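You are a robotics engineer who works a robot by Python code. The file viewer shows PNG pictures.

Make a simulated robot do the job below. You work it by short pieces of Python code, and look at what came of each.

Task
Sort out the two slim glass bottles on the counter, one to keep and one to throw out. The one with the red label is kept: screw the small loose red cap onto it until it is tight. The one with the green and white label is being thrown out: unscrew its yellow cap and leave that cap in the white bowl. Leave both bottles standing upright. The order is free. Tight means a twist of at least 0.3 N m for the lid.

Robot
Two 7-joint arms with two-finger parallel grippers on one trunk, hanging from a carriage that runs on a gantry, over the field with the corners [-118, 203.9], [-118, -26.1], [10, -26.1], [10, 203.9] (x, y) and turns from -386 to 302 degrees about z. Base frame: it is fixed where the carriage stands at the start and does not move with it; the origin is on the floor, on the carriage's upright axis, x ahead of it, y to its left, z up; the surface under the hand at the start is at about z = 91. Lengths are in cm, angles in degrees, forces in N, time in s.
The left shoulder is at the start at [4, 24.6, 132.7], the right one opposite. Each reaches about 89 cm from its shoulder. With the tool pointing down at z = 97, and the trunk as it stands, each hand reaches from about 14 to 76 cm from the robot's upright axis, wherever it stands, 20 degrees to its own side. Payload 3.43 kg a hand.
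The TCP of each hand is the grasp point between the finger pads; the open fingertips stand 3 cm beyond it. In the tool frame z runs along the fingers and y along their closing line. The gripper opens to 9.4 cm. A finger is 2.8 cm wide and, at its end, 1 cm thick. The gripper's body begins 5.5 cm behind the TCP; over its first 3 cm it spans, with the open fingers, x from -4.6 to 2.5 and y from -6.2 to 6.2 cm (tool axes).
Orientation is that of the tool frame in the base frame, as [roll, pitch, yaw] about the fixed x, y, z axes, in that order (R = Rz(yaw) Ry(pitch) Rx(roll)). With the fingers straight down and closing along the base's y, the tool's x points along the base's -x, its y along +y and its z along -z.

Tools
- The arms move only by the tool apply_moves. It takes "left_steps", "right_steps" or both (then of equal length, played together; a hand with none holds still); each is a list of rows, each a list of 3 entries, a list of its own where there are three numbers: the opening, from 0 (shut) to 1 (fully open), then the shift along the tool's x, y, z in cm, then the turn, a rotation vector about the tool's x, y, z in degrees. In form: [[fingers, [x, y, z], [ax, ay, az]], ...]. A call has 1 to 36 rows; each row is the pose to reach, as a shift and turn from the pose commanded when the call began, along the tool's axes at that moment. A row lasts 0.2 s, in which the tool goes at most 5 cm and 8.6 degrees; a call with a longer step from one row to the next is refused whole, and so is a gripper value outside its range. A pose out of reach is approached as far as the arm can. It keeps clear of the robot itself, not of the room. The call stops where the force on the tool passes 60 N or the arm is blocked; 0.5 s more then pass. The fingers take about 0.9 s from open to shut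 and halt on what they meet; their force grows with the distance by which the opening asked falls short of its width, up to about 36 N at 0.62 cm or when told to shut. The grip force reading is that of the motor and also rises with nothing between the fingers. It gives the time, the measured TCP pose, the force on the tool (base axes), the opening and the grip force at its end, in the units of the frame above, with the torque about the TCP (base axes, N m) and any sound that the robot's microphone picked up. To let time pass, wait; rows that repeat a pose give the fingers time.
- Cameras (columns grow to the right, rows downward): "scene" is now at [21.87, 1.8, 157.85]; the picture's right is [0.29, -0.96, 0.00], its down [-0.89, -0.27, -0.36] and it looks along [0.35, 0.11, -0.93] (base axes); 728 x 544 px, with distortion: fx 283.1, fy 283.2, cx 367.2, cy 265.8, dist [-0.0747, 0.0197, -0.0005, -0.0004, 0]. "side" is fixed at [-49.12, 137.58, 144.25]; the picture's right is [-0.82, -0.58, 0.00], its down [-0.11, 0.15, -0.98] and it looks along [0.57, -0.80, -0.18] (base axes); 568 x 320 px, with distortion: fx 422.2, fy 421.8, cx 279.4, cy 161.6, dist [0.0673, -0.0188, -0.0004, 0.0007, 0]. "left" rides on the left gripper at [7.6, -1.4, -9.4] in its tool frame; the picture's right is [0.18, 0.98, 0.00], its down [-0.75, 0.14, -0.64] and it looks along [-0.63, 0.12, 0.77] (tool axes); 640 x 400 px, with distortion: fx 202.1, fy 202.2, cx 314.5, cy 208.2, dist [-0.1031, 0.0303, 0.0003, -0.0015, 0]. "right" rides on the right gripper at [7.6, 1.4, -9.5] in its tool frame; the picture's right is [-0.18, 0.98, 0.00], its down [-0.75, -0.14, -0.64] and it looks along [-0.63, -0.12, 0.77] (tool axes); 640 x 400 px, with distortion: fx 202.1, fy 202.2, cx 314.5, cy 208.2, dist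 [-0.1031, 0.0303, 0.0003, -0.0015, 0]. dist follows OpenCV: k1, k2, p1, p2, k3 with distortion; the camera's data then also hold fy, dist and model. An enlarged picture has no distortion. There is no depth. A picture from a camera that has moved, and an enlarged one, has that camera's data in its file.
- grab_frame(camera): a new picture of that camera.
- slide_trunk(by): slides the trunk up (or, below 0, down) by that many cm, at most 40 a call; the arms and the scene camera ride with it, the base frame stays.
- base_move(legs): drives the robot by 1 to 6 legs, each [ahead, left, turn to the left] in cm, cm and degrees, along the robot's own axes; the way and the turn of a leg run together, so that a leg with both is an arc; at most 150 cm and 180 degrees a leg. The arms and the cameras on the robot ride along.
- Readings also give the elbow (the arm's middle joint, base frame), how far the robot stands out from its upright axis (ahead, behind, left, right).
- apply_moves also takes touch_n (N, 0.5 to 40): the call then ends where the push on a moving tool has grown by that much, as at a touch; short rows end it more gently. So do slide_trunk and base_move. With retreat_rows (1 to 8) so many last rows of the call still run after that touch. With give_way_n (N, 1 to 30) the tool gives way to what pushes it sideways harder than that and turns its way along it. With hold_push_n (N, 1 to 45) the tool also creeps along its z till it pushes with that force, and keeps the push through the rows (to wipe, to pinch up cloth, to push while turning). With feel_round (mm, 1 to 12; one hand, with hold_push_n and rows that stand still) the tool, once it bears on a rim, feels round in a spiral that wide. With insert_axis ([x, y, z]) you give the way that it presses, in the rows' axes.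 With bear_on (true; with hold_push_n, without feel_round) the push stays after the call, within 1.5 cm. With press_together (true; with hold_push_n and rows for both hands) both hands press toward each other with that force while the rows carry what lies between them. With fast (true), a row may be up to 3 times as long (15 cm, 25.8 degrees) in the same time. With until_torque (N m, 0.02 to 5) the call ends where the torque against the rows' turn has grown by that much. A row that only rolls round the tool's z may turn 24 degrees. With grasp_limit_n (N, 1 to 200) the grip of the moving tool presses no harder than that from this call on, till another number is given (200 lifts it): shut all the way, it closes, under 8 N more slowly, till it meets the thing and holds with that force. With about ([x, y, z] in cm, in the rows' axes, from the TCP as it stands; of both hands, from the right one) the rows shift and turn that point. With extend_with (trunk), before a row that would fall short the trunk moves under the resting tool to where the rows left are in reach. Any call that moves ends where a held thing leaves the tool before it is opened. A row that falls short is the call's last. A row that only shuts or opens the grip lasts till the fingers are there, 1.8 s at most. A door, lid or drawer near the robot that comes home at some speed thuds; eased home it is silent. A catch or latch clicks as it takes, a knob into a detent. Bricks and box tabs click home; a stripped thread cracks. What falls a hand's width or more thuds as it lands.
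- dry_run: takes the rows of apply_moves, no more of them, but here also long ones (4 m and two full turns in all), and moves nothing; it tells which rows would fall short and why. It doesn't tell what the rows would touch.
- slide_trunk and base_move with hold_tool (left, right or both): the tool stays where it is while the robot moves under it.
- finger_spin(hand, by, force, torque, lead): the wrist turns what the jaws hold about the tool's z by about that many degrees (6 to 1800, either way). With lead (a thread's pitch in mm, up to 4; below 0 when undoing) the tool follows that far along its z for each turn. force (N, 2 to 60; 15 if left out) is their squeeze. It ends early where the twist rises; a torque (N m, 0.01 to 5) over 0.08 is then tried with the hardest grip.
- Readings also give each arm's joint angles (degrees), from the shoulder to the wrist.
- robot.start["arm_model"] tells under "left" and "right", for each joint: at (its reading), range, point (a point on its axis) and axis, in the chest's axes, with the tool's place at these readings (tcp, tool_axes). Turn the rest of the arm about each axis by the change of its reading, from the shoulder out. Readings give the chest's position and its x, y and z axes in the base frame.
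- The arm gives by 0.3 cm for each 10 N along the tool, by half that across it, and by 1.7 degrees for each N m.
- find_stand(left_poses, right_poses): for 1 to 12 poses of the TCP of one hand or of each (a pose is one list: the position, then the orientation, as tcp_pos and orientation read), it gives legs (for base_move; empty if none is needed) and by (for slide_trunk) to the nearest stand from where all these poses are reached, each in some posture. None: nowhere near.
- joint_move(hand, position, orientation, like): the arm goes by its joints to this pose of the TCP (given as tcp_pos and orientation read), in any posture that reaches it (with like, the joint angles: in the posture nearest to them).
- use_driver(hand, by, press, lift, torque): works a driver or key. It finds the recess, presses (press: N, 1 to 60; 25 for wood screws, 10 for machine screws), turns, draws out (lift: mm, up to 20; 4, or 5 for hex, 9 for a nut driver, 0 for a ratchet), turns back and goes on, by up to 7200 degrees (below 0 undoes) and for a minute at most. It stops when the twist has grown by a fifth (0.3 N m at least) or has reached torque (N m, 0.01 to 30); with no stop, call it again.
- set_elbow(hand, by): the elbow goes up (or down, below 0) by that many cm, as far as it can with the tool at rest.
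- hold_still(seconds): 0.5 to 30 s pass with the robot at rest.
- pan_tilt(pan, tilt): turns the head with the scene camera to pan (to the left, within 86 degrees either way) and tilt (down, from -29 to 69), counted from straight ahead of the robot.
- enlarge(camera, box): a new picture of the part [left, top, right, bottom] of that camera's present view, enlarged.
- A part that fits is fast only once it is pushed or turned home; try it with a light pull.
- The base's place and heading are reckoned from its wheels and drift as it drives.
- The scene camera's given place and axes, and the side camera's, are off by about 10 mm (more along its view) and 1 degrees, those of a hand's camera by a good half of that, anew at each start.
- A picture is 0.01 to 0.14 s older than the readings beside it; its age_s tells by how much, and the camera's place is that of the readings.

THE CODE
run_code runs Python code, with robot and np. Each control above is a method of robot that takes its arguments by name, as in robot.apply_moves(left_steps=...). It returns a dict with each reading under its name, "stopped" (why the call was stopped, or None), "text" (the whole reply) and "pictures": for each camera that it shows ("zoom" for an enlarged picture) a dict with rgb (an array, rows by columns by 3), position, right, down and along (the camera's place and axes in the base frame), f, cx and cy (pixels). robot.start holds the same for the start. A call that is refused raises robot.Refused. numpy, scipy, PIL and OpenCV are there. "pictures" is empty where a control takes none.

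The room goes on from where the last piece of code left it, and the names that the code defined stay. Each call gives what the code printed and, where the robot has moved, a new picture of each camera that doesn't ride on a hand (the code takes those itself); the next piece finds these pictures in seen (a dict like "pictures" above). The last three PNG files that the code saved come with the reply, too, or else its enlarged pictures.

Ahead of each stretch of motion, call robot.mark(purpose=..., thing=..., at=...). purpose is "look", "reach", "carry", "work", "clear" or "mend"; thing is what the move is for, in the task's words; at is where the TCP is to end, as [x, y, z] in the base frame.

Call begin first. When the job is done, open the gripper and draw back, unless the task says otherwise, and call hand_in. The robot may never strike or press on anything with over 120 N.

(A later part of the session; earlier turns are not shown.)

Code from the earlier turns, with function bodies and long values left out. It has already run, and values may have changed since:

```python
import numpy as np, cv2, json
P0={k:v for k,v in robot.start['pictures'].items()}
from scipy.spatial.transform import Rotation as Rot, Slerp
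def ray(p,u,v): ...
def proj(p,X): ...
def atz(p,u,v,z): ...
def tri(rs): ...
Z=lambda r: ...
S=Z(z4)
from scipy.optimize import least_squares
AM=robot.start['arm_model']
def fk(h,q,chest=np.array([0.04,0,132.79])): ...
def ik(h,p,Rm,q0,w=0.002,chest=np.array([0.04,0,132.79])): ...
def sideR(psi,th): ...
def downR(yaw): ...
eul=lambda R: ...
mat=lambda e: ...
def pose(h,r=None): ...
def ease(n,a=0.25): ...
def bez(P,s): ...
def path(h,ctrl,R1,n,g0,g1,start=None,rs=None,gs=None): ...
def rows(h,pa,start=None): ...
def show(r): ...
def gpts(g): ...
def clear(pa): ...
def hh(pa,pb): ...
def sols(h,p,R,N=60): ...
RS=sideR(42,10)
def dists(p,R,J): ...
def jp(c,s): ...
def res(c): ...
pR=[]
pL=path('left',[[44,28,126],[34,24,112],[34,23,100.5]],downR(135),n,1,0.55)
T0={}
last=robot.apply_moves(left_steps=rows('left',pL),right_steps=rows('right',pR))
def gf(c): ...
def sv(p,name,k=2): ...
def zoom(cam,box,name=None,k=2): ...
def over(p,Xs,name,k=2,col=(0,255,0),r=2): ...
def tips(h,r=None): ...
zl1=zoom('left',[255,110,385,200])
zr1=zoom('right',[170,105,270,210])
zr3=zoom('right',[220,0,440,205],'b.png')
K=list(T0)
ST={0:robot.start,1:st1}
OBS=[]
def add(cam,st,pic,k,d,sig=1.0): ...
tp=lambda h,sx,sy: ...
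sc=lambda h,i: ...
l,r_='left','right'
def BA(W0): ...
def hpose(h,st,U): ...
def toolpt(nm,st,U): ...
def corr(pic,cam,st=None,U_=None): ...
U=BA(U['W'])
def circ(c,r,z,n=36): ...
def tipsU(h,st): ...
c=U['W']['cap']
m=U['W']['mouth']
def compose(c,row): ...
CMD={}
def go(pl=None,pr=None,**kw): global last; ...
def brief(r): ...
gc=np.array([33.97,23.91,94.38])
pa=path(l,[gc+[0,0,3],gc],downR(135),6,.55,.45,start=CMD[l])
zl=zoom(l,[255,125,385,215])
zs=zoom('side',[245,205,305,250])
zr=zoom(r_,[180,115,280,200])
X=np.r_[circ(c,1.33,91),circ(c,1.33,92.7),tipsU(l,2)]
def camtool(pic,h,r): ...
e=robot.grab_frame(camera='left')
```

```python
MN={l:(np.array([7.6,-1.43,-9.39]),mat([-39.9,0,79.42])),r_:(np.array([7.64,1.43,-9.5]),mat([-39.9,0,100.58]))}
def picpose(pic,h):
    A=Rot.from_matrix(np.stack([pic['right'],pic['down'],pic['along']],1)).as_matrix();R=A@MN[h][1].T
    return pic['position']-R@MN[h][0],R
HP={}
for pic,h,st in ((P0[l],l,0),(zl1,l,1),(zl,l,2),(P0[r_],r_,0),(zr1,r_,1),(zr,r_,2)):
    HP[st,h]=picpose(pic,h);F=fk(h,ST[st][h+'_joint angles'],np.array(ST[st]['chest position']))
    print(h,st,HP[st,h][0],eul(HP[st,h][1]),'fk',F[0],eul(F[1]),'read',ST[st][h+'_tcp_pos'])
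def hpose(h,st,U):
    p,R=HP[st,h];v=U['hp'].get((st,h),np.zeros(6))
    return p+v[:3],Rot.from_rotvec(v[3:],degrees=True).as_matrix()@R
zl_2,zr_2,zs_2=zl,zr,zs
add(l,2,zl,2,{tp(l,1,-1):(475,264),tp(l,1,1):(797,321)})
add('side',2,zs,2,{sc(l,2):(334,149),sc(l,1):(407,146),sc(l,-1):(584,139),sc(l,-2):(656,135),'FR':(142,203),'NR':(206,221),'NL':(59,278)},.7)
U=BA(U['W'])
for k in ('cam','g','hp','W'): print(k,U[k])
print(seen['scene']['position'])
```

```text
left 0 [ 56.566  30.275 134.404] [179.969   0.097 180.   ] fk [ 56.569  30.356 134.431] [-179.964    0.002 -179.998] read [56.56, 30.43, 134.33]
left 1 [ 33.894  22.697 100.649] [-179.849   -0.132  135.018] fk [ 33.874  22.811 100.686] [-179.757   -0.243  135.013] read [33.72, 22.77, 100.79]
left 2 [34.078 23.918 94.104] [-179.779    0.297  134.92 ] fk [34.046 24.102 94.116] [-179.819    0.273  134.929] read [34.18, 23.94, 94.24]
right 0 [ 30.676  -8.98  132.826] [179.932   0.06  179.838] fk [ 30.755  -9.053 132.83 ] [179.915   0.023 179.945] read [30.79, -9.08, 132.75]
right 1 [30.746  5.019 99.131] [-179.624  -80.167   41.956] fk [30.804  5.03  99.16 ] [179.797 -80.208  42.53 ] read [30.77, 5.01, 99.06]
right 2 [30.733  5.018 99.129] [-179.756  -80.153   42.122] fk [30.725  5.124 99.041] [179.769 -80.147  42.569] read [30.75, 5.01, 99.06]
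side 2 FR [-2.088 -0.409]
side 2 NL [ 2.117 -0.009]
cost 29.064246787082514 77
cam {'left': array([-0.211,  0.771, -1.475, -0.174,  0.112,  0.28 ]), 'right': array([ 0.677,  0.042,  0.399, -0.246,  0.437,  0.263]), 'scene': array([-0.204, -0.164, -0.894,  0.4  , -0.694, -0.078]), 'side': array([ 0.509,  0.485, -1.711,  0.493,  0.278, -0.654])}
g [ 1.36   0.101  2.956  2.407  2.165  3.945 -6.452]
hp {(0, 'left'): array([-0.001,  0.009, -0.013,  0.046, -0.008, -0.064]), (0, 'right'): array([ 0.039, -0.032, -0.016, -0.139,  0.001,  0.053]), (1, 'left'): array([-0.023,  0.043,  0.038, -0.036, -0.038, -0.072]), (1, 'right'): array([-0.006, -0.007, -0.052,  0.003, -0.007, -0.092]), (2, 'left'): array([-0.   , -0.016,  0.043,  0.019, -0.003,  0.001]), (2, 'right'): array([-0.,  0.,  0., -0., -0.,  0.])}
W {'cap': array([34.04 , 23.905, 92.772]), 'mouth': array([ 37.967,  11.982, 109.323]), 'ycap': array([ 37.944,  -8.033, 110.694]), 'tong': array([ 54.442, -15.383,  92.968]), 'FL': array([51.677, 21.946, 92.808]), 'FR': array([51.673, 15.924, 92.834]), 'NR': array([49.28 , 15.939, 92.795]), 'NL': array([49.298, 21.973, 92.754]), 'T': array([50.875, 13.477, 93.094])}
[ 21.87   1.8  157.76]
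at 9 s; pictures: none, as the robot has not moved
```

```python
np.set_printoptions(precision=2)
m=U['W']['mouth'].copy()
CMD[l]=(np.array([34.08,23.93,94.2]),mat([-179.85,0.25,134.95]));CMD[r_]=hpose(r_,2,U)
hov=np.array([m[0],m[1],113.4]);gR=np.array([m[0],m[1],97.6])+0.6*RS[:,2]
n=15
pl=path(l,[CMD[l][0]+[0,0,14],[35,20.5,119],hov+[0,0,3.5],hov],downR(135),n,0,0,start=CMD[l])
pr=[(1,*CMD[r_])]*5+path(r_,[gR],RS,10,1,.68,start=CMD[r_])
pl.append(pl[-1]);pr.append((0,gR,RS))
for a,b in zip(pl,pr): print(a[1],b[1],round(hh([(.28,*a[1:])],[b]),1),clear([(.28,*a[1:])]))
print(robot.dry_run(left_steps=rows(l,pl,CMD[l]),right_steps=rows(r_,pr,CMD[r_]))['text'])
```

```text
[34.08 23.93 94.86] [30.73  5.02 99.13] 6.1 ({'red': np.float64(4.7), 'yel': np.float64(23.0)}, np.float64(91.8))
[34.09 23.88 96.8 ] [30.73  5.02 99.13] 6.5 ({'red': np.float64(4.7), 'yel': np.float64(22.9)}, np.float64(93.8))
[34.15 23.69 99.9 ] [30.73  5.02 99.13] 8.1 ({'red': np.float64(4.5), 'yel': np.float64(22.7)}, np.float64(96.9))
[ 34.3   23.17 103.88] [30.73  5.02 99.13] 9.4 ({'red': np.float64(4.1), 'yel': np.float64(22.2)}, np.float64(100.9))
[ 34.57  22.29 107.58] [30.73  5.02 99.13] 9.9 ({'red': np.float64(5.3), 'yel': np.float64(21.4)}, np.float64(104.6))
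[ 34.93  21.11 110.63] [30.93  5.21 99.09] 10.9 ({'red': np.float64(5.5), 'yel': np.float64(20.8)}, np.float64(107.6))
[ 35.39  19.69 112.97] [31.54  5.79 98.96] 11.9 ({'red': np.float64(4.2), 'yel': np.float64(20.2)}, np.float64(110.0))
[ 35.9  18.1 114.6] [32.55  6.76 98.74] 12.7 ({'red': np.float64(3.6), 'yel': np.float64(19.4)}, np.float64(111.6))
[ 36.45  16.45 115.52] [33.56  7.73 98.53] 11.3 ({'red': np.float64(3.7), 'yel': np.float64(18.4)}, np.float64(112.5))
[ 36.99  14.86 115.78] [34.57  8.7  98.31] 9.2 ({'red': np.float64(3.8), 'yel': np.float64(17.3)}, np.float64(112.8))
[ 37.46  13.46 115.46] [35.58  9.67 98.1 ] 7.3 ({'red': np.float64(3.5), 'yel': np.float64(15.9)}, np.float64(112.5))
[ 37.79  12.5  114.74] [36.59 10.63 97.88] 5.6 ({'red': np.float64(2.7), 'yel': np.float64(14.7)}, np.float64(111.7))
[ 37.93  12.09 114.04] [37.6  11.6  97.67] 4.3 ({'red': np.float64(2.0), 'yel': np.float64(13.9)}, np.float64(111.0))
[ 37.96  11.99 113.56] [38.2  12.18 97.54] 3.5 ({'red': np.float64(1.6), 'yel': np.float64(13.5)}, np.float64(110.6))
[ 37.97  11.98 113.4 ] [38.41 12.38 97.5 ] 3.3 ({'red': np.float64(1.4), 'yel': np.float64(13.4)}, np.float64(110.4))
[ 37.97  11.98 113.4 ] [38.41 12.38 97.5 ] 3.3 ({'red': np.float64(1.4), 'yel': np.float64(13.4)}, np.float64(110.4))
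every row is in reach
at 9 s; pictures: scene, side
```

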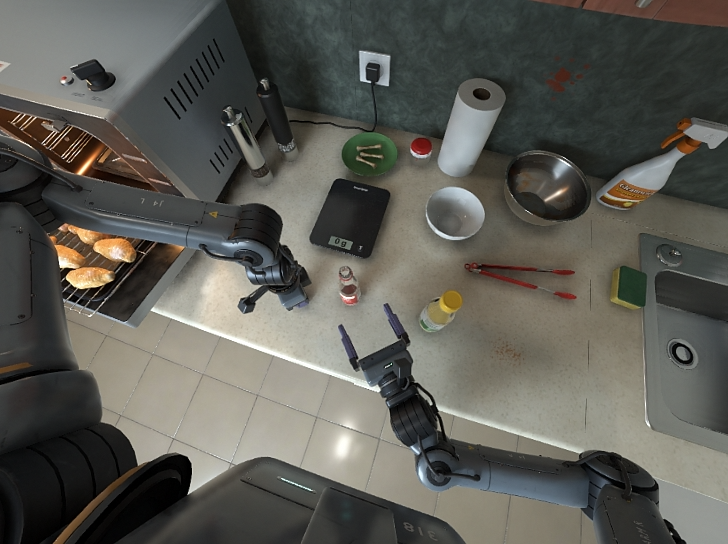

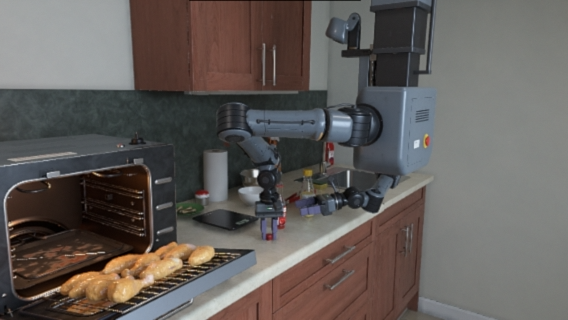

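```python
robot.mark(purpose='carry',thing='red cap to the bottle with the red label, which the other hand holds',at=hov.tolist())
go(pl=pl,pr=pr)
ST[3]=last
zl=zoom(l,[255,115,385,205]);zs=zoom('side',[255,155,315,200]);zr=zoom(r_,[130,0,450,250])
HP[3,l]=picpose(zl,l);HP[3,r_]=picpose(zr,r_)
for h in (l,r_): print(HP[3,h][0],eul(HP[3,h][1]),HP[3,h][1][:,1])
def capX(st,off=(0,0)):
    p,R=HP[st,l];return np.r_[circ(off,1.32,3.15),circ(off,1.32,1.48)]@R.T+p
X=np.r_[circ(m,1.3,107.7),circ(m,1.05,m[2]),circ(m,2.25,99.5),tipsU(l,3),tipsU(r_,3),capX(3)]
over(corr(zl,l),X,'a.png',r=1);over(corr(zr,r_),X,'b.png',r=1);over(corr(zs,'side'),X,'c.png',r=1)
```

```text
stopped: None
time_s: 13.6
left_tcp_pos: [38.02, 11.87, 113.44]
left_orientation: [-179.9, 0.2, 135.0]
left_contact_force: [-0.9, 1.4, 0.2]
left_ft_torque: [0.02, 0.01, -0.01]
left_finger_gap: 2.62
left_grip_force: 36.0
left_joint angles: [122.5, 29.7, -112.9, 125.3, -68.8, 19.4, 138.5]
left_elbow: [30.82, 39.12, 148.07]
right_tcp_pos: [38.47, 12.41, 97.56]
right_orientation: [-179.2, -79.7, 41.0]
right_contact_force: [-0.4, 0.2, -0.2]
right_ft_torque: [0.04, 0.02, 0.01]
right_finger_gap: 4.91
right_grip_force: 35.6
right_joint angles: [30.4, 21.4, -96.3, 108.1, 45.0, -27.9, -155.8]
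right_elbow: [20.63, -34.07, 104.31]
left joints allow a turn about the tool's z of: [320.0, -30.0]
right joints allow a turn about the tool's z of: [330.0, -40.0]
chest position: [-0.05, -0.1, 132.77]
[ 38.12  11.75 113.37] [-179.98    0.25  135.01] [ 0.71  0.71 -0.  ]
[38.49 12.46 97.47] [-179.1   -79.72   40.94] [ 0.67 -0.75 -0.  ]
at 14 s; pictures: scene, side, a.png, b.png, c.png
```

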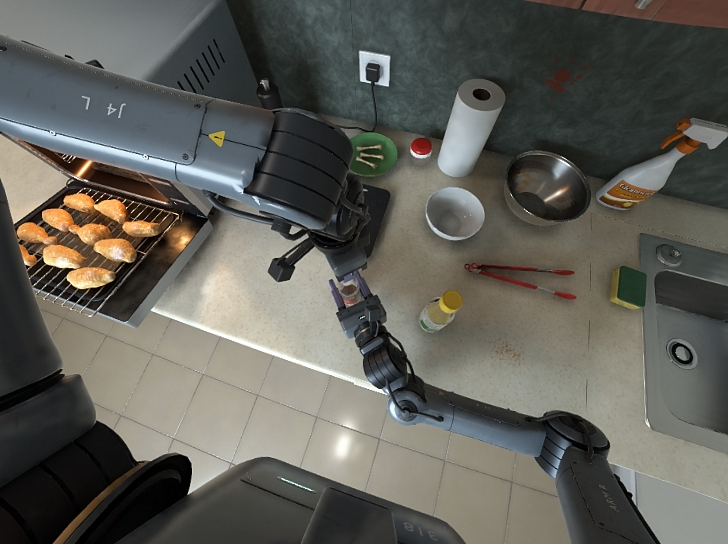

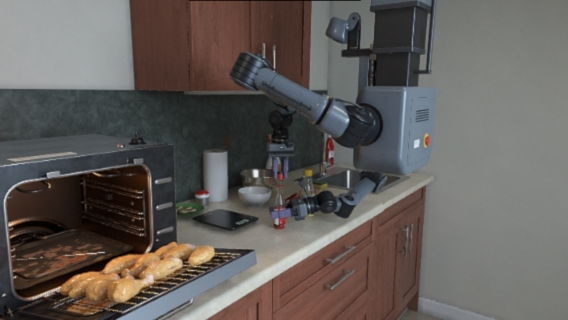

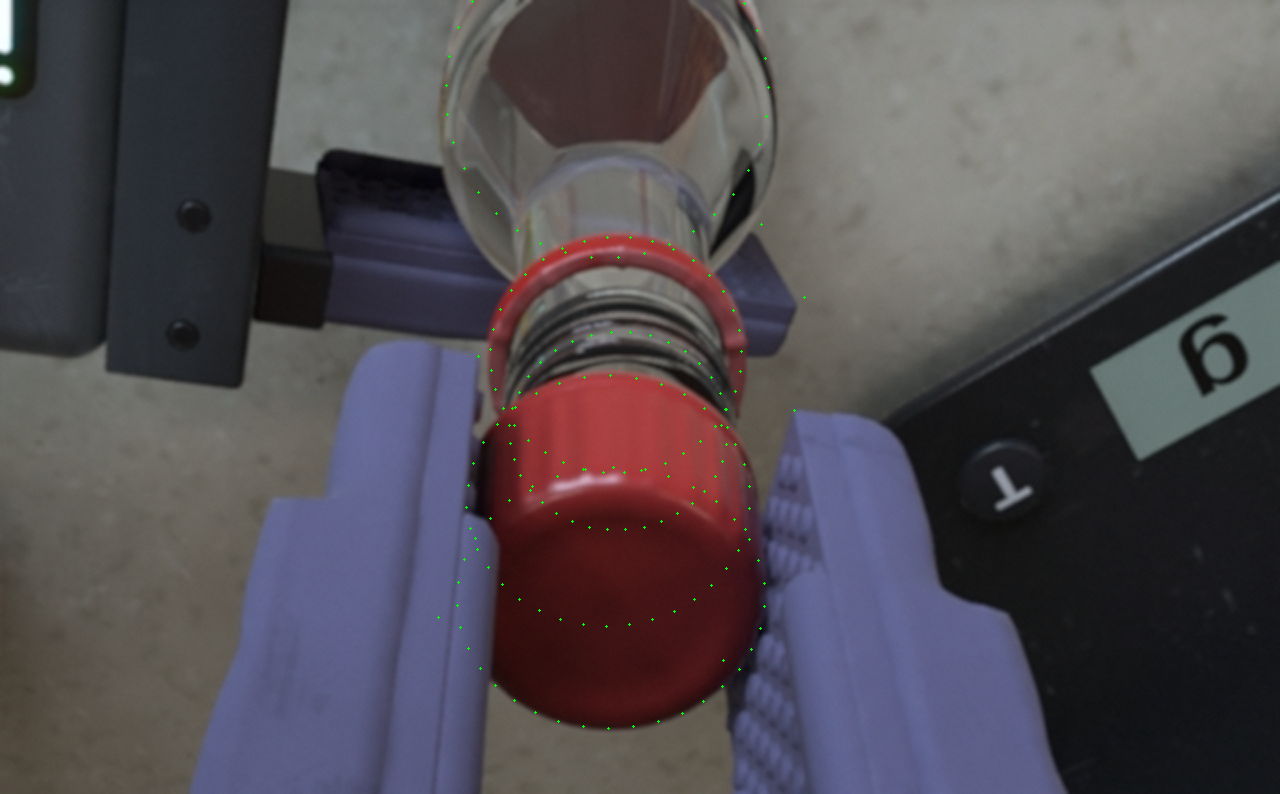

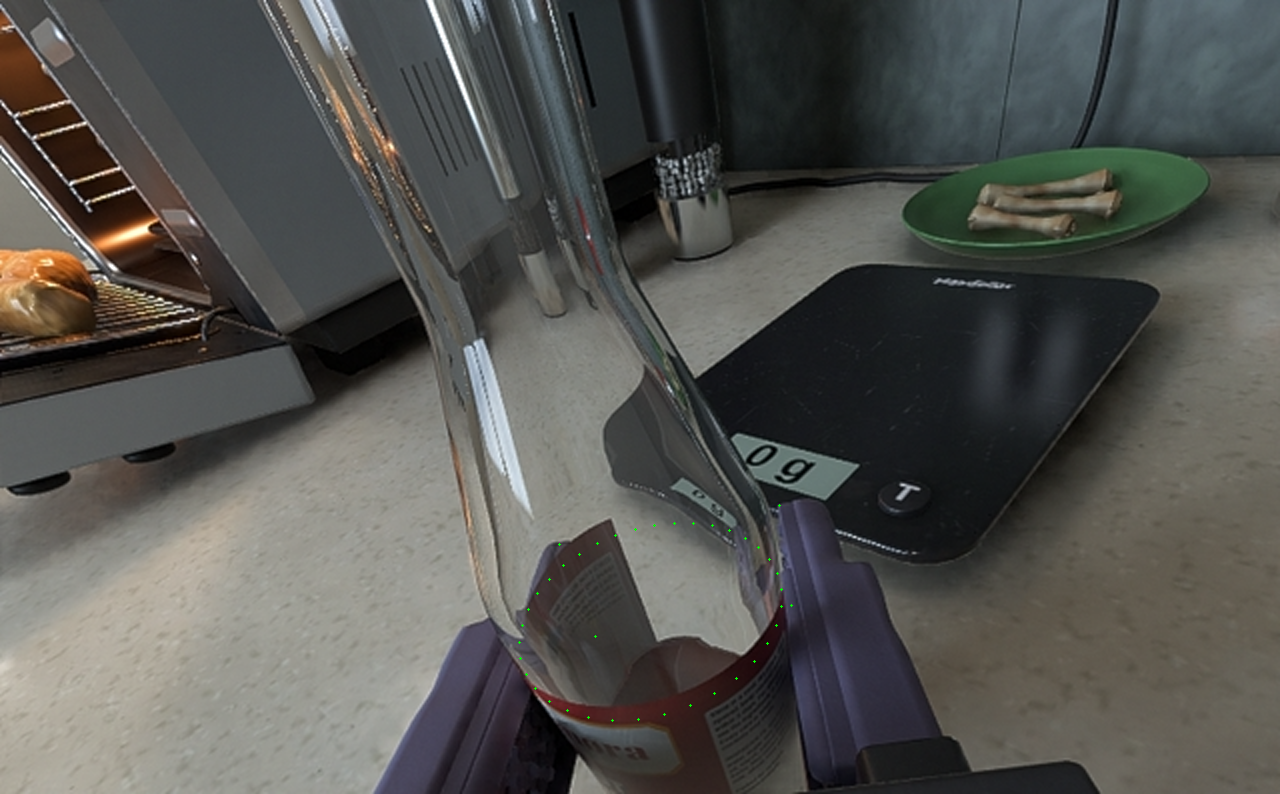

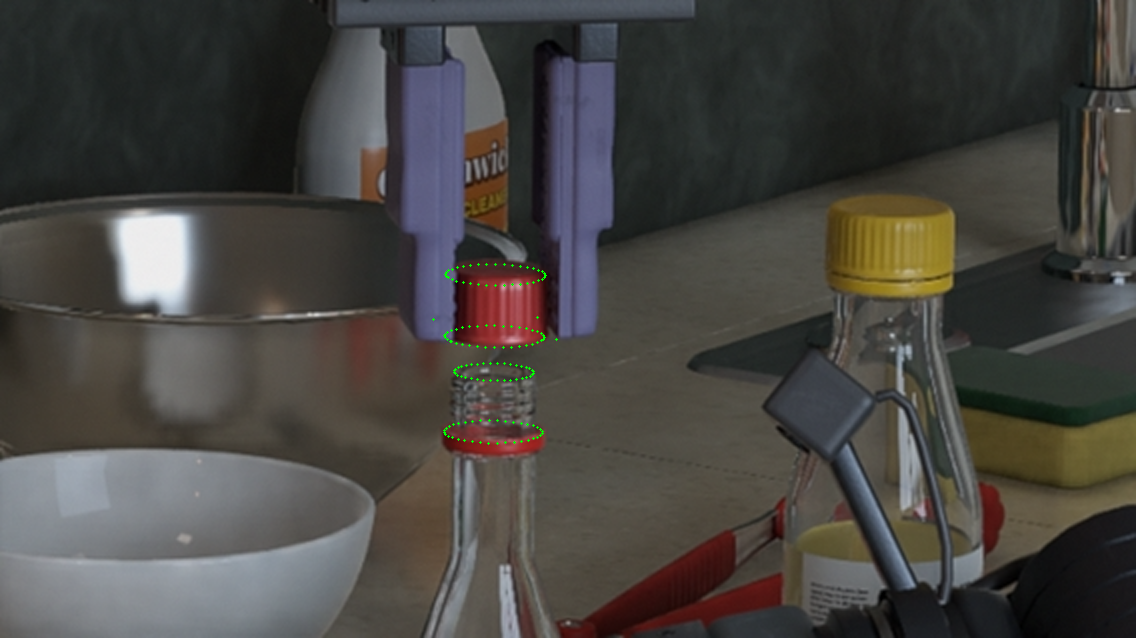

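```python
CMD[l]=HP[3,l]
cx=np.array([37.99,12.0])
pa=[(0,np.r_[cx,z],downR(135)) for z in np.r_[113.1,np.arange(112.8,111.9,-.3),np.arange(111.7,110.7,-.15)]]
robot.mark(purpose='carry',thing='red cap onto the bottle with the red label',at=[*cx.tolist(),111.4])
go(pl=pa,touch_n=4)
def look(st,c=None):
    global zl,zs
    ST[st]=last
    zl=zoom(l,[255,115,385,205]);zs=zoom('side',[255,155,315,200])
    HP[st,l]=picpose(zl,l);print('left by picture',HP[st,l][0],eul(HP[st,l][1]))
    X=np.r_[circ(m,1.3,107.7),capX(st)] if c is None else c
    over(corr(zl,l),X,'a.png',r=1);over(corr(zs,'side'),X,'c.png',r=1)
look(4)
```

```text
stopped: stopped in row 5 (left hand): the force on the tool changed by as much as was asked; the commanded pose now lies on the row's line, as far along as the tool got
time_s: 15.1
left_tcp_pos: [37.9, 12.18, 112.48]
left_orientation: [179.9, -0.2, 135.0]
left_contact_force: [-0.1, -0.3, 0.8]
left_ft_torque: [-0.01, 0.0, -0.02]
left_finger_gap: 2.62
left_grip_force: 36.4
left_joint angles: [121.5, 29.7, -113.5, 125.4, -68.8, 18.1, 138.4]
left_elbow: [31.15, 38.82, 147.58]
right_tcp_pos: [38.47, 12.41, 97.56]
right_orientation: [-179.1, -79.6, 41.1]
right_contact_force: [-1.6, -0.7, -0.8]
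right_ft_torque: [0.01, 0.03, 0.03]
right_finger_gap: 4.91
right_grip_force: 35.6
right_joint angles: [30.4, 21.4, -96.3, 108.1, 45.0, -27.8, -155.7]
right_elbow: [20.63, -34.07, 104.31]
left joints allow a turn about the tool's z of: [320.0, -30.0]
chest position: [-0.05, -0.1, 132.77]
stopped in row 5 (left hand): the force on the tool changed by as much as was asked; the commanded pose now lies on the row's line, as far along as the tool got
left by picture [ 38.01  12.11 112.47] [179.78  -0.32 135.02]
at 15 s; pictures: scene, side, a.png, c.png
```

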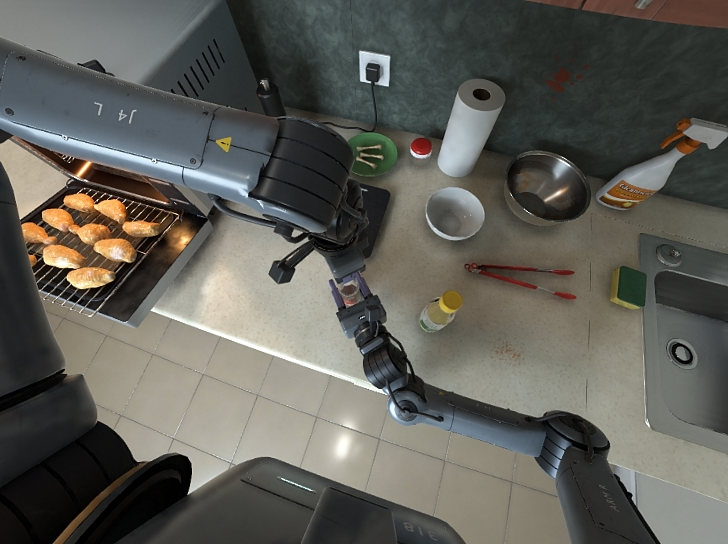

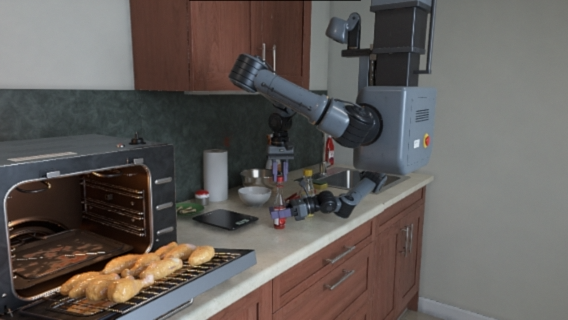

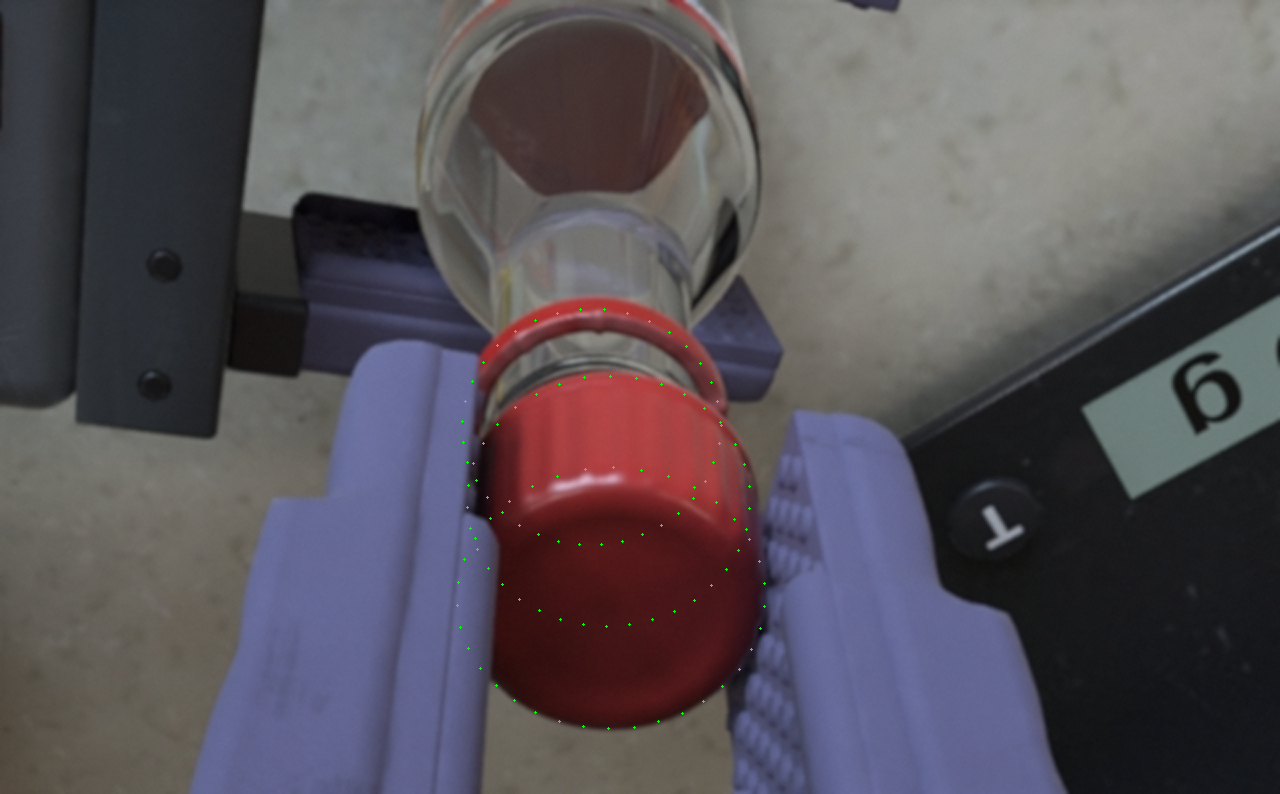

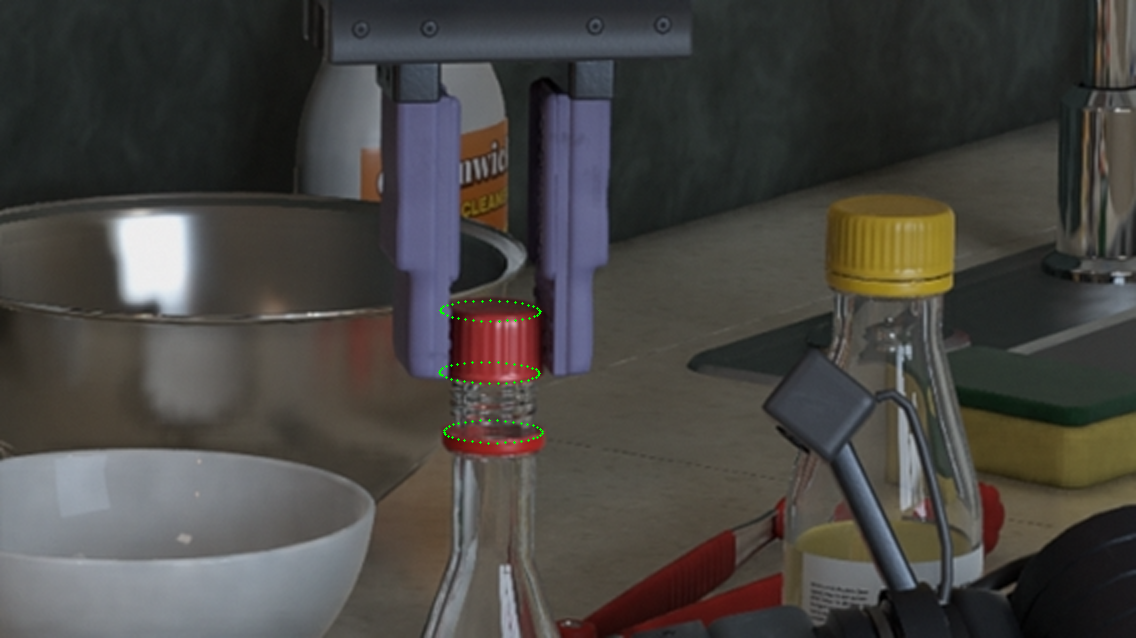

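```python
from scipy.ndimage import map_coordinates
zl=zoom(l,[280,135,360,190]);zs=zoom('side',[268,172,294,192])
def edgefit(pic,fn,x0,angs,sign=1,chan=lambda a:a[...,0]-(a[...,1]+a[...,2])/2,span=8,prior=None):
    im=cv2.GaussianBlur(chan(pic['rgb'].astype(float)),(0,0),.8);x=np.array(x0,float)
    for it in range(3):
        P=proj(pic,fn(x,angs,0));N=proj(pic,fn(x,angs,.05))-P;N/=np.linalg.norm(N,axis=1)[:,None]
        t=np.arange(-span,span+.01,.25);E=[]
        for p_,n_ in zip(P,N):
            v=map_coordinates(im,(p_+t[:,None]*n_)[:,::-1].T,order=3);E.append(p_+n_*t[np.argmin(sign*np.gradient(v))])
        E=np.array(E)
        s=least_squares(lambda y:np.r_[((proj(pic,fn(y,angs,0))-E)*N).sum(1),(y-x0)/prior],x,loss='soft_l1');x=s.x
    return x,np.abs(s.fun[:len(angs)]).mean()
p,R=HP[4,l];zc=corr(zl,l)
def tcirc(z): return lambda x,a,dr:np.stack([x[0]+(x[2]+dr)*np.cos(a),x[1]+(x[2]+dr)*np.sin(a),np.full(len(a),z)],1)@R.T+p
A=np.radians(np.arange(-48,62,4.))
xc,e1=edgefit(zc,tcirc(3.13),[0,0,1.32],A,prior=np.array([1,1,.01]))
xr,e2=edgefit(zc,tcirc(p[2]-107.38),[-.06,-.1,1.32],A,prior=np.array([1,1,.01]))
print('cap',np.round(xc,3).tolist(),e1,'ring',np.round(xr,3).tolist(),e2)
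over(zc,np.r_[tcirc(3.13)(xc,A,0),tcirc(p[2]-107.38)(xr,A,0)],'a.png',r=1)
over(corr(zs,'side'),np.r_[circ(m,1.32,107.38,12),circ(m,1.32,109.34,12)],'c.png',r=1);print(zs['f'])
```

```text
cap [0.031, -0.006, 1.338] 0.6401270768505312 ring [-0.144, -0.088, 1.341] 0.27185099187402
6717.2
at 15 s; pictures: a.png, c.png
```

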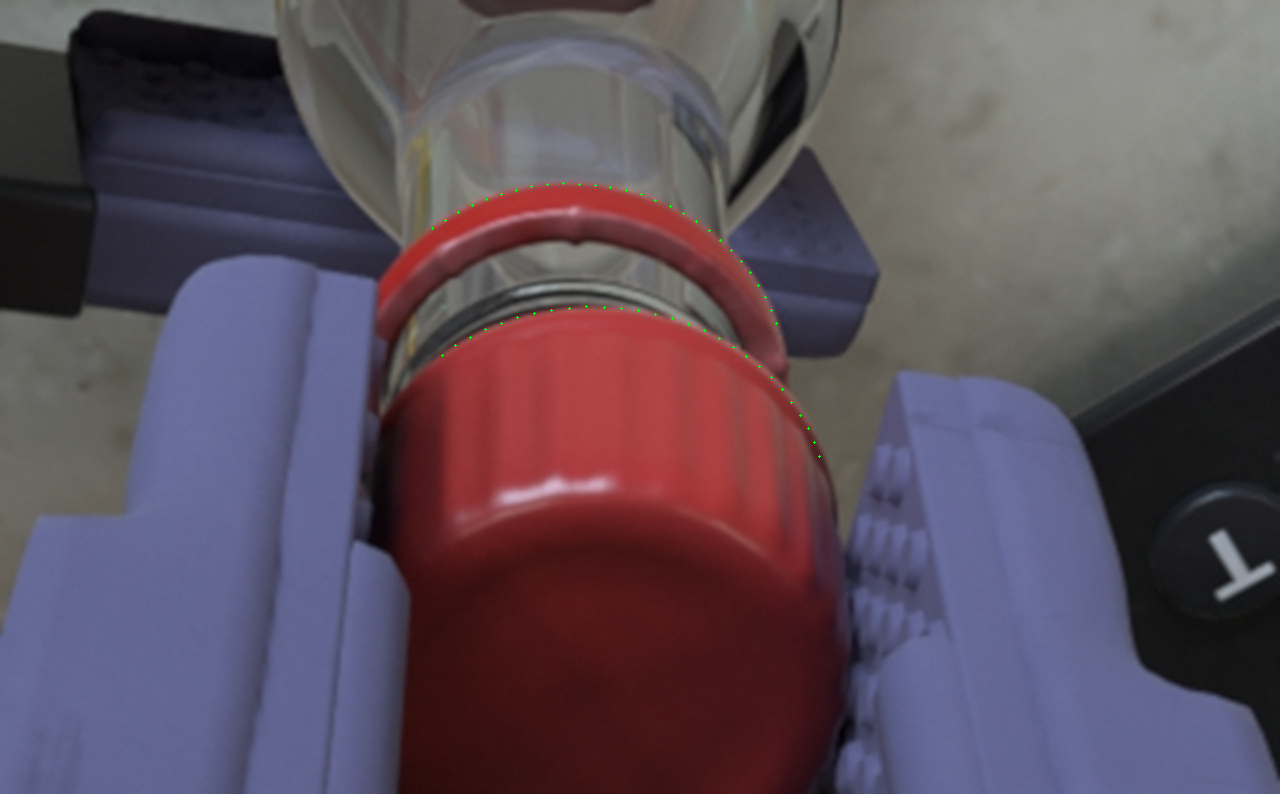

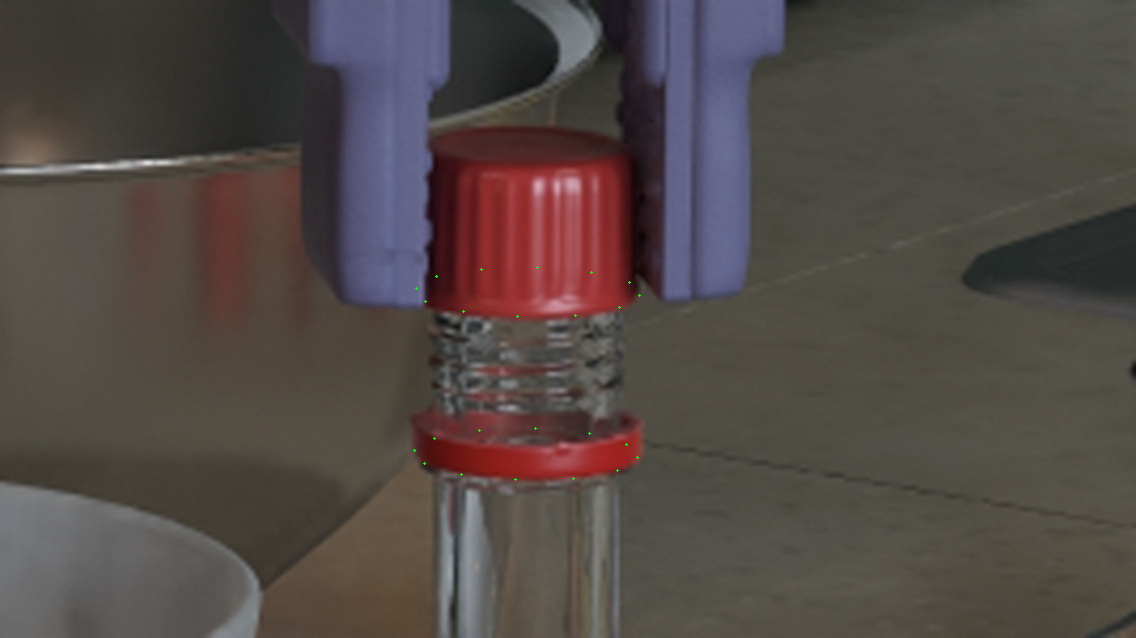

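```python
CMD[l]=HP[4,l];p,R=CMD[l]
cx=(p+R@np.array([-.14,-.08,0]))[:2];print(cx)
pa=[(0,np.r_[cx,z],downR(135)) for z in np.r_[112.5,112.42,np.arange(112.3,110.8,-.15)]]
go(pl=pa,touch_n=5)
look(5)
```

```text
[38.05 11.96]
stopped: stopped in row 12 (left hand): the force on the tool changed by as much as was asked; the commanded pose now lies on the row's line, as far along as the tool got
time_s: 18.2
left_tcp_pos: [37.99, 11.96, 111.33]
left_orientation: [-179.9, 0.2, 135.0]
left_contact_force: [0.1, 0.4, -0.3]
left_ft_torque: [-0.02, -0.03, 0.0]
left_finger_gap: 2.62
left_grip_force: 36.2
left_joint angles: [119.8, 29.6, -113.9, 125.4, -68.1, 16.0, 138.6]
left_elbow: [31.73, 38.93, 146.98]
right_tcp_pos: [38.46, 12.39, 97.56]
right_orientation: [-177.8, -79.8, 39.8]
right_contact_force: [0.6, 0.0, 0.1]
right_ft_torque: [0.03, 0.06, -0.01]
right_finger_gap: 4.91
right_grip_force: 35.8
right_joint angles: [30.4, 21.4, -96.2, 108.1, 45.0, -27.7, -155.5]
right_elbow: [20.13, -34.04, 104.44]
left joints allow a turn about the tool's z of: [320.0, -30.0]
chest position: [-0.05, -0.1, 132.77]
stopped in row 12 (left hand): the force on the tool changed by as much as was asked; the commanded pose now lies on the row's line, as far along as the tool got
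left by picture [ 37.93  11.84 111.24] [-179.94    0.31  134.98]
at 18 s; pictures: scene, side, a.png, c.png
```

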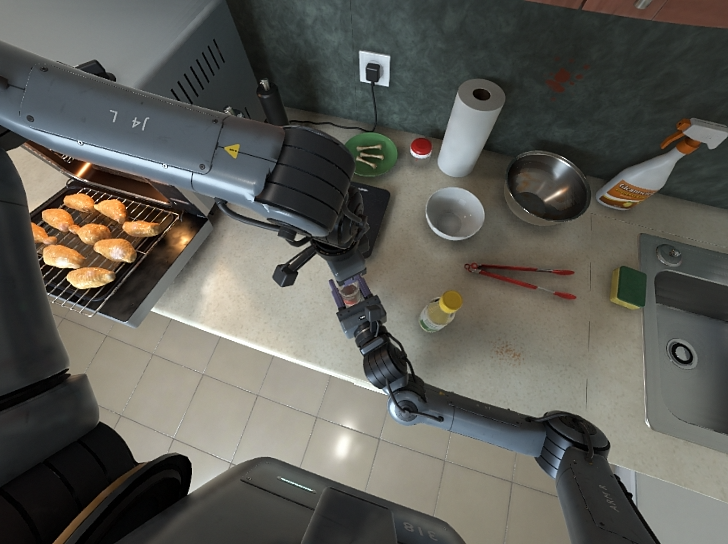

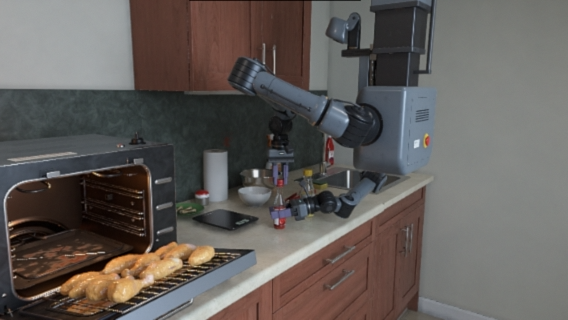

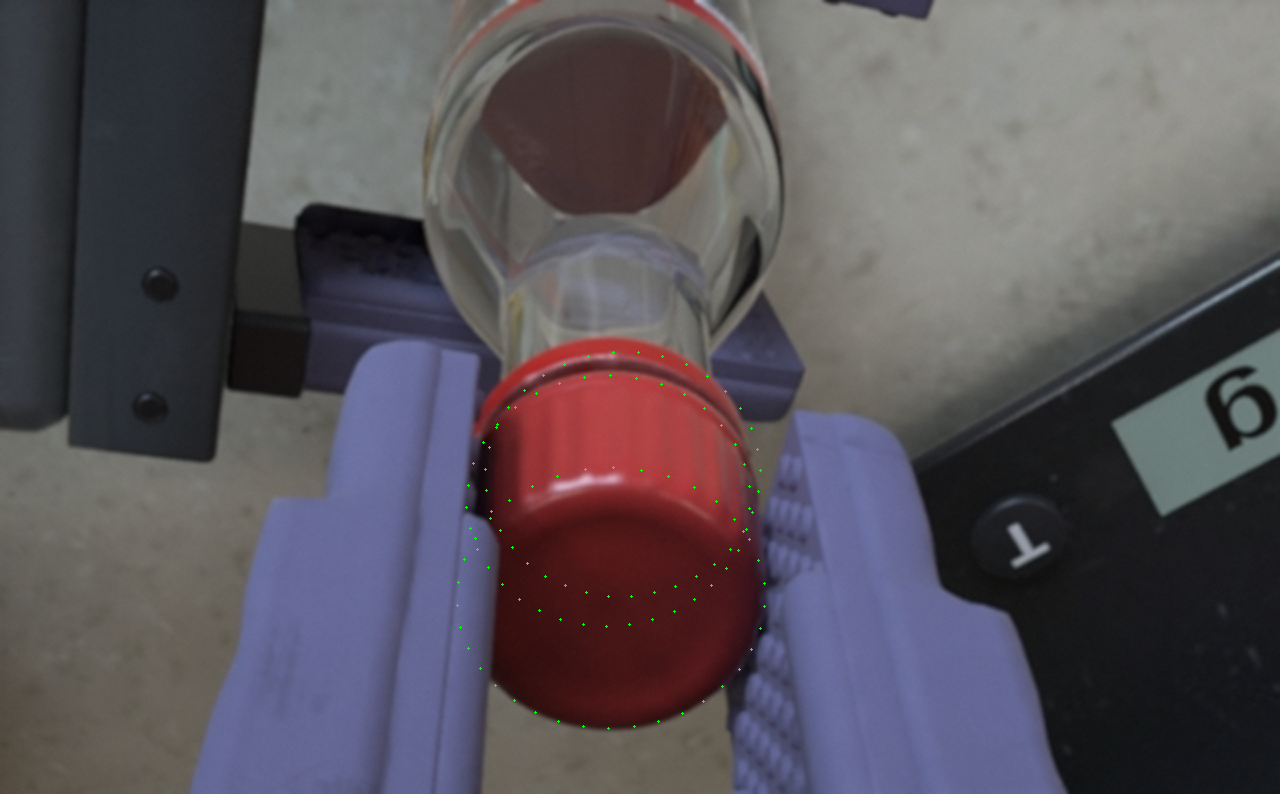

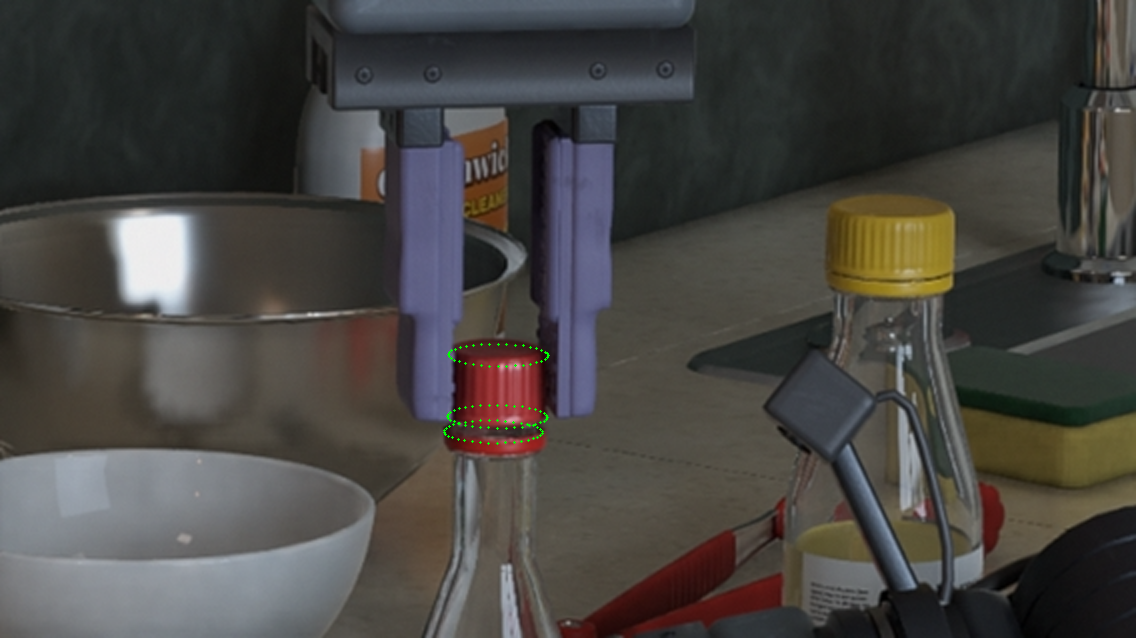

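```python
ang=np.cumsum([6,12]+[16]*13+[12]+[9]*8);print(ang[-1],len(ang))
robot.mark(purpose='work',thing='red cap: screw it tight',at=[37.98,11.95,111.0])
last=robot.apply_moves(left_steps=[[0,[0,0,0],[0,0,float(a)]] for a in ang],hold_push_n=5,until_torque=0.45);brief(last)
look(6)
```

```text
310 24
stopped: stopped in row 20 (left hand): the torque grew by the amount asked; the commanded pose is now the measured one
time_s: 22.8
left_tcp_pos: [37.85, 11.95, 110.93]
left_orientation: [-179.8, 0.2, -130.3]
left_contact_force: [0.0, -0.7, 1.0]
left_ft_torque: [0.03, -0.01, -0.32]
left_finger_gap: 2.62
left_grip_force: 35.4
left_joint angles: [127.8, 25.4, -123.9, 126.3, -57.8, 18.1, -124.4]
left_elbow: [29.99, 36.46, 150.76]
right_tcp_pos: [38.44, 12.43, 97.56]
right_orientation: [-178.9, -79.8, 40.5]
right_contact_force: [-0.2, -0.3, -0.4]
right_ft_torque: [0.01, -0.01, 0.28]
right_finger_gap: 4.9
right_grip_force: 35.1
right_joint angles: [30.2, 21.2, -96.2, 108.1, 45.3, -27.9, -156.0]
right_elbow: [20.02, -33.71, 104.4]
left joints allow a turn about the tool's z of: [50.0, -300.0]
chest position: [-0.05, -0.1, 132.77]
stopped in row 20 (left hand): the torque grew by the amount asked; the commanded pose is now the measured one
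left by picture [ 37.89  11.83 110.99] [-179.82    0.23 -130.27]
at 23 s; pictures: scene, side, a.png, c.png
```

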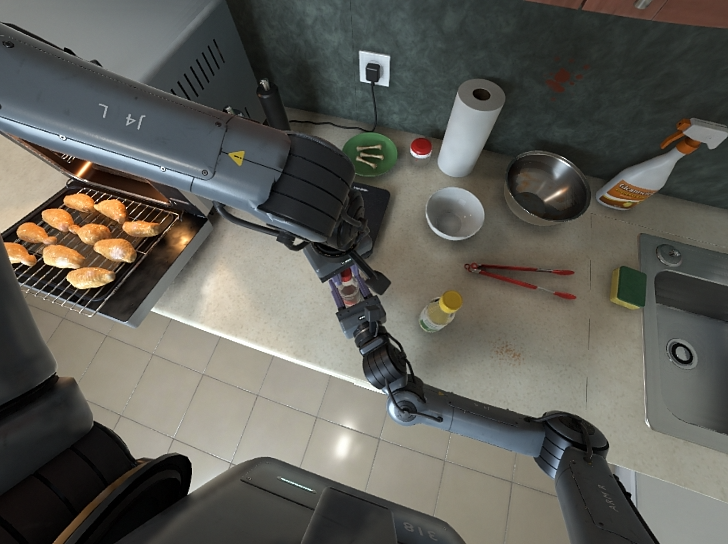

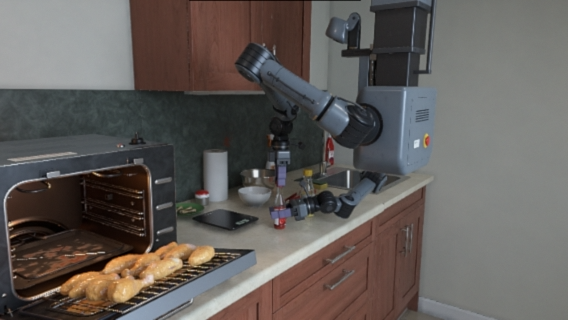

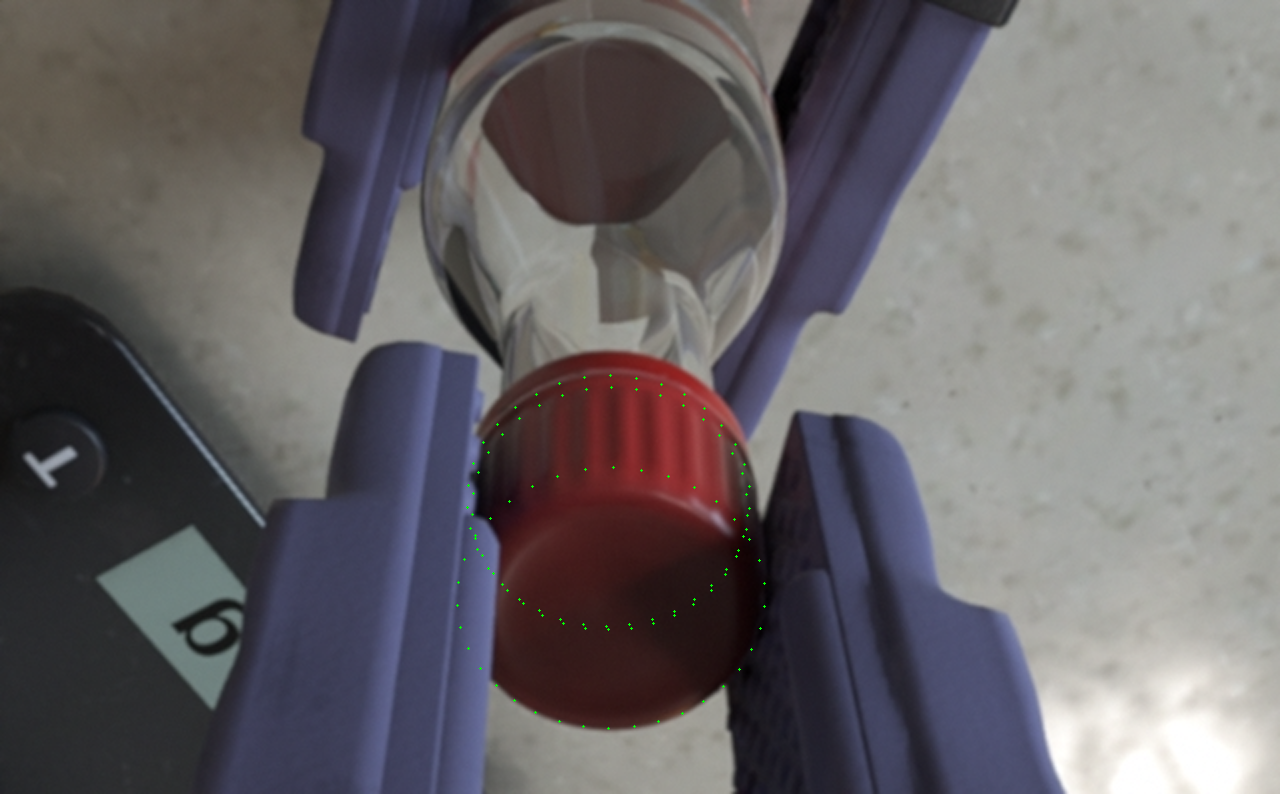

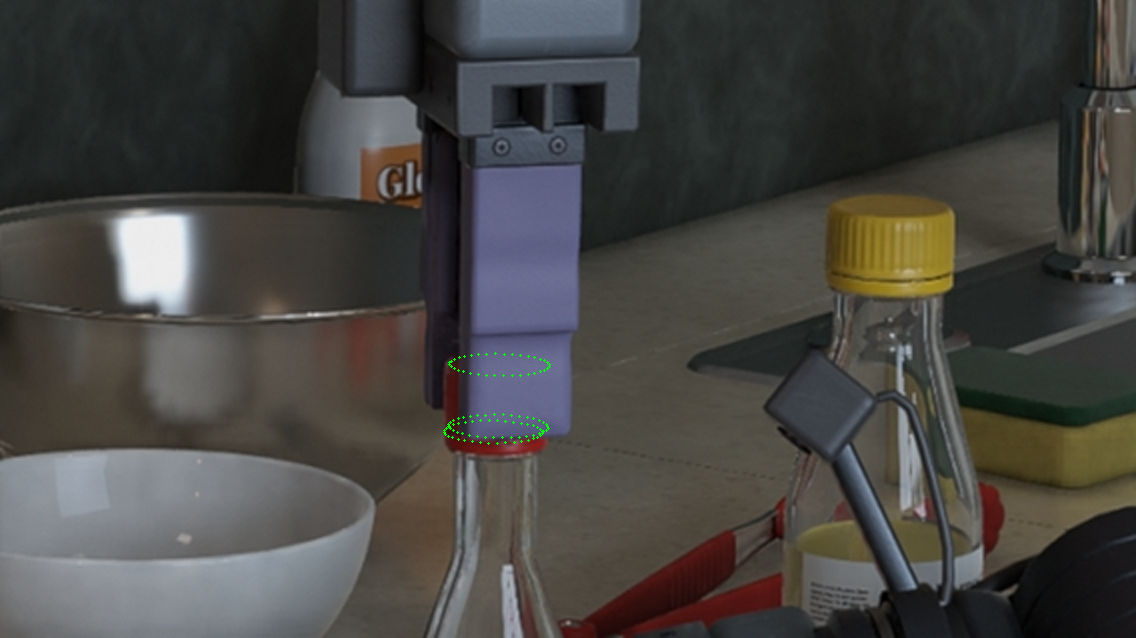

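```python
za=zoom('scene',[322,255,382,310],'a.png')
last=robot.apply_moves(left_steps=[[0,[0,0,0.02],[0,0,float(a)]] for a in np.arange(1.5,25,1.0)],until_torque=0.85);brief(last)
zb=zoom('scene',[322,255,382,310],'b.png');zl=zoom(l,[280,135,360,190],'c.png')
```

```text
stopped: stopped in row 13 (left hand): the torque grew by the amount asked; the commanded pose is now the measured one
time_s: 26.9
left_tcp_pos: [37.86, 11.93, 110.92]
left_orientation: [-179.9, 0.1, -142.9]
left_contact_force: [0.4, 0.2, 0.2]
left_ft_torque: [0.0, 0.01, 0.33]
left_finger_gap: 2.64
left_grip_force: 36.0
left_joint angles: [128.2, 25.2, -124.5, 126.2, -57.1, 18.3, -137.0]
left_elbow: [30.21, 36.72, 151.03]
right_tcp_pos: [38.46, 12.39, 97.56]
right_orientation: [-179.2, -79.8, 38.2]
right_contact_force: [0.6, -0.7, 0.6]
right_ft_torque: [0.03, 0.09, -0.35]
right_finger_gap: 4.87
right_grip_force: 34.4
right_joint angles: [28.8, 19.7, -96.0, 107.5, 48.8, -28.7, -158.6]
right_elbow: [19.44, -33.21, 103.47]
left joints allow a turn about the tool's z of: [40.0, -310.0]
chest position: [-0.06, -0.09, 132.77]
stopped in row 13 (left hand): the torque grew by the amount asked; the commanded pose is now the measured one
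at 27 s; pictures: scene, side, a.png, b.png, c.png
```

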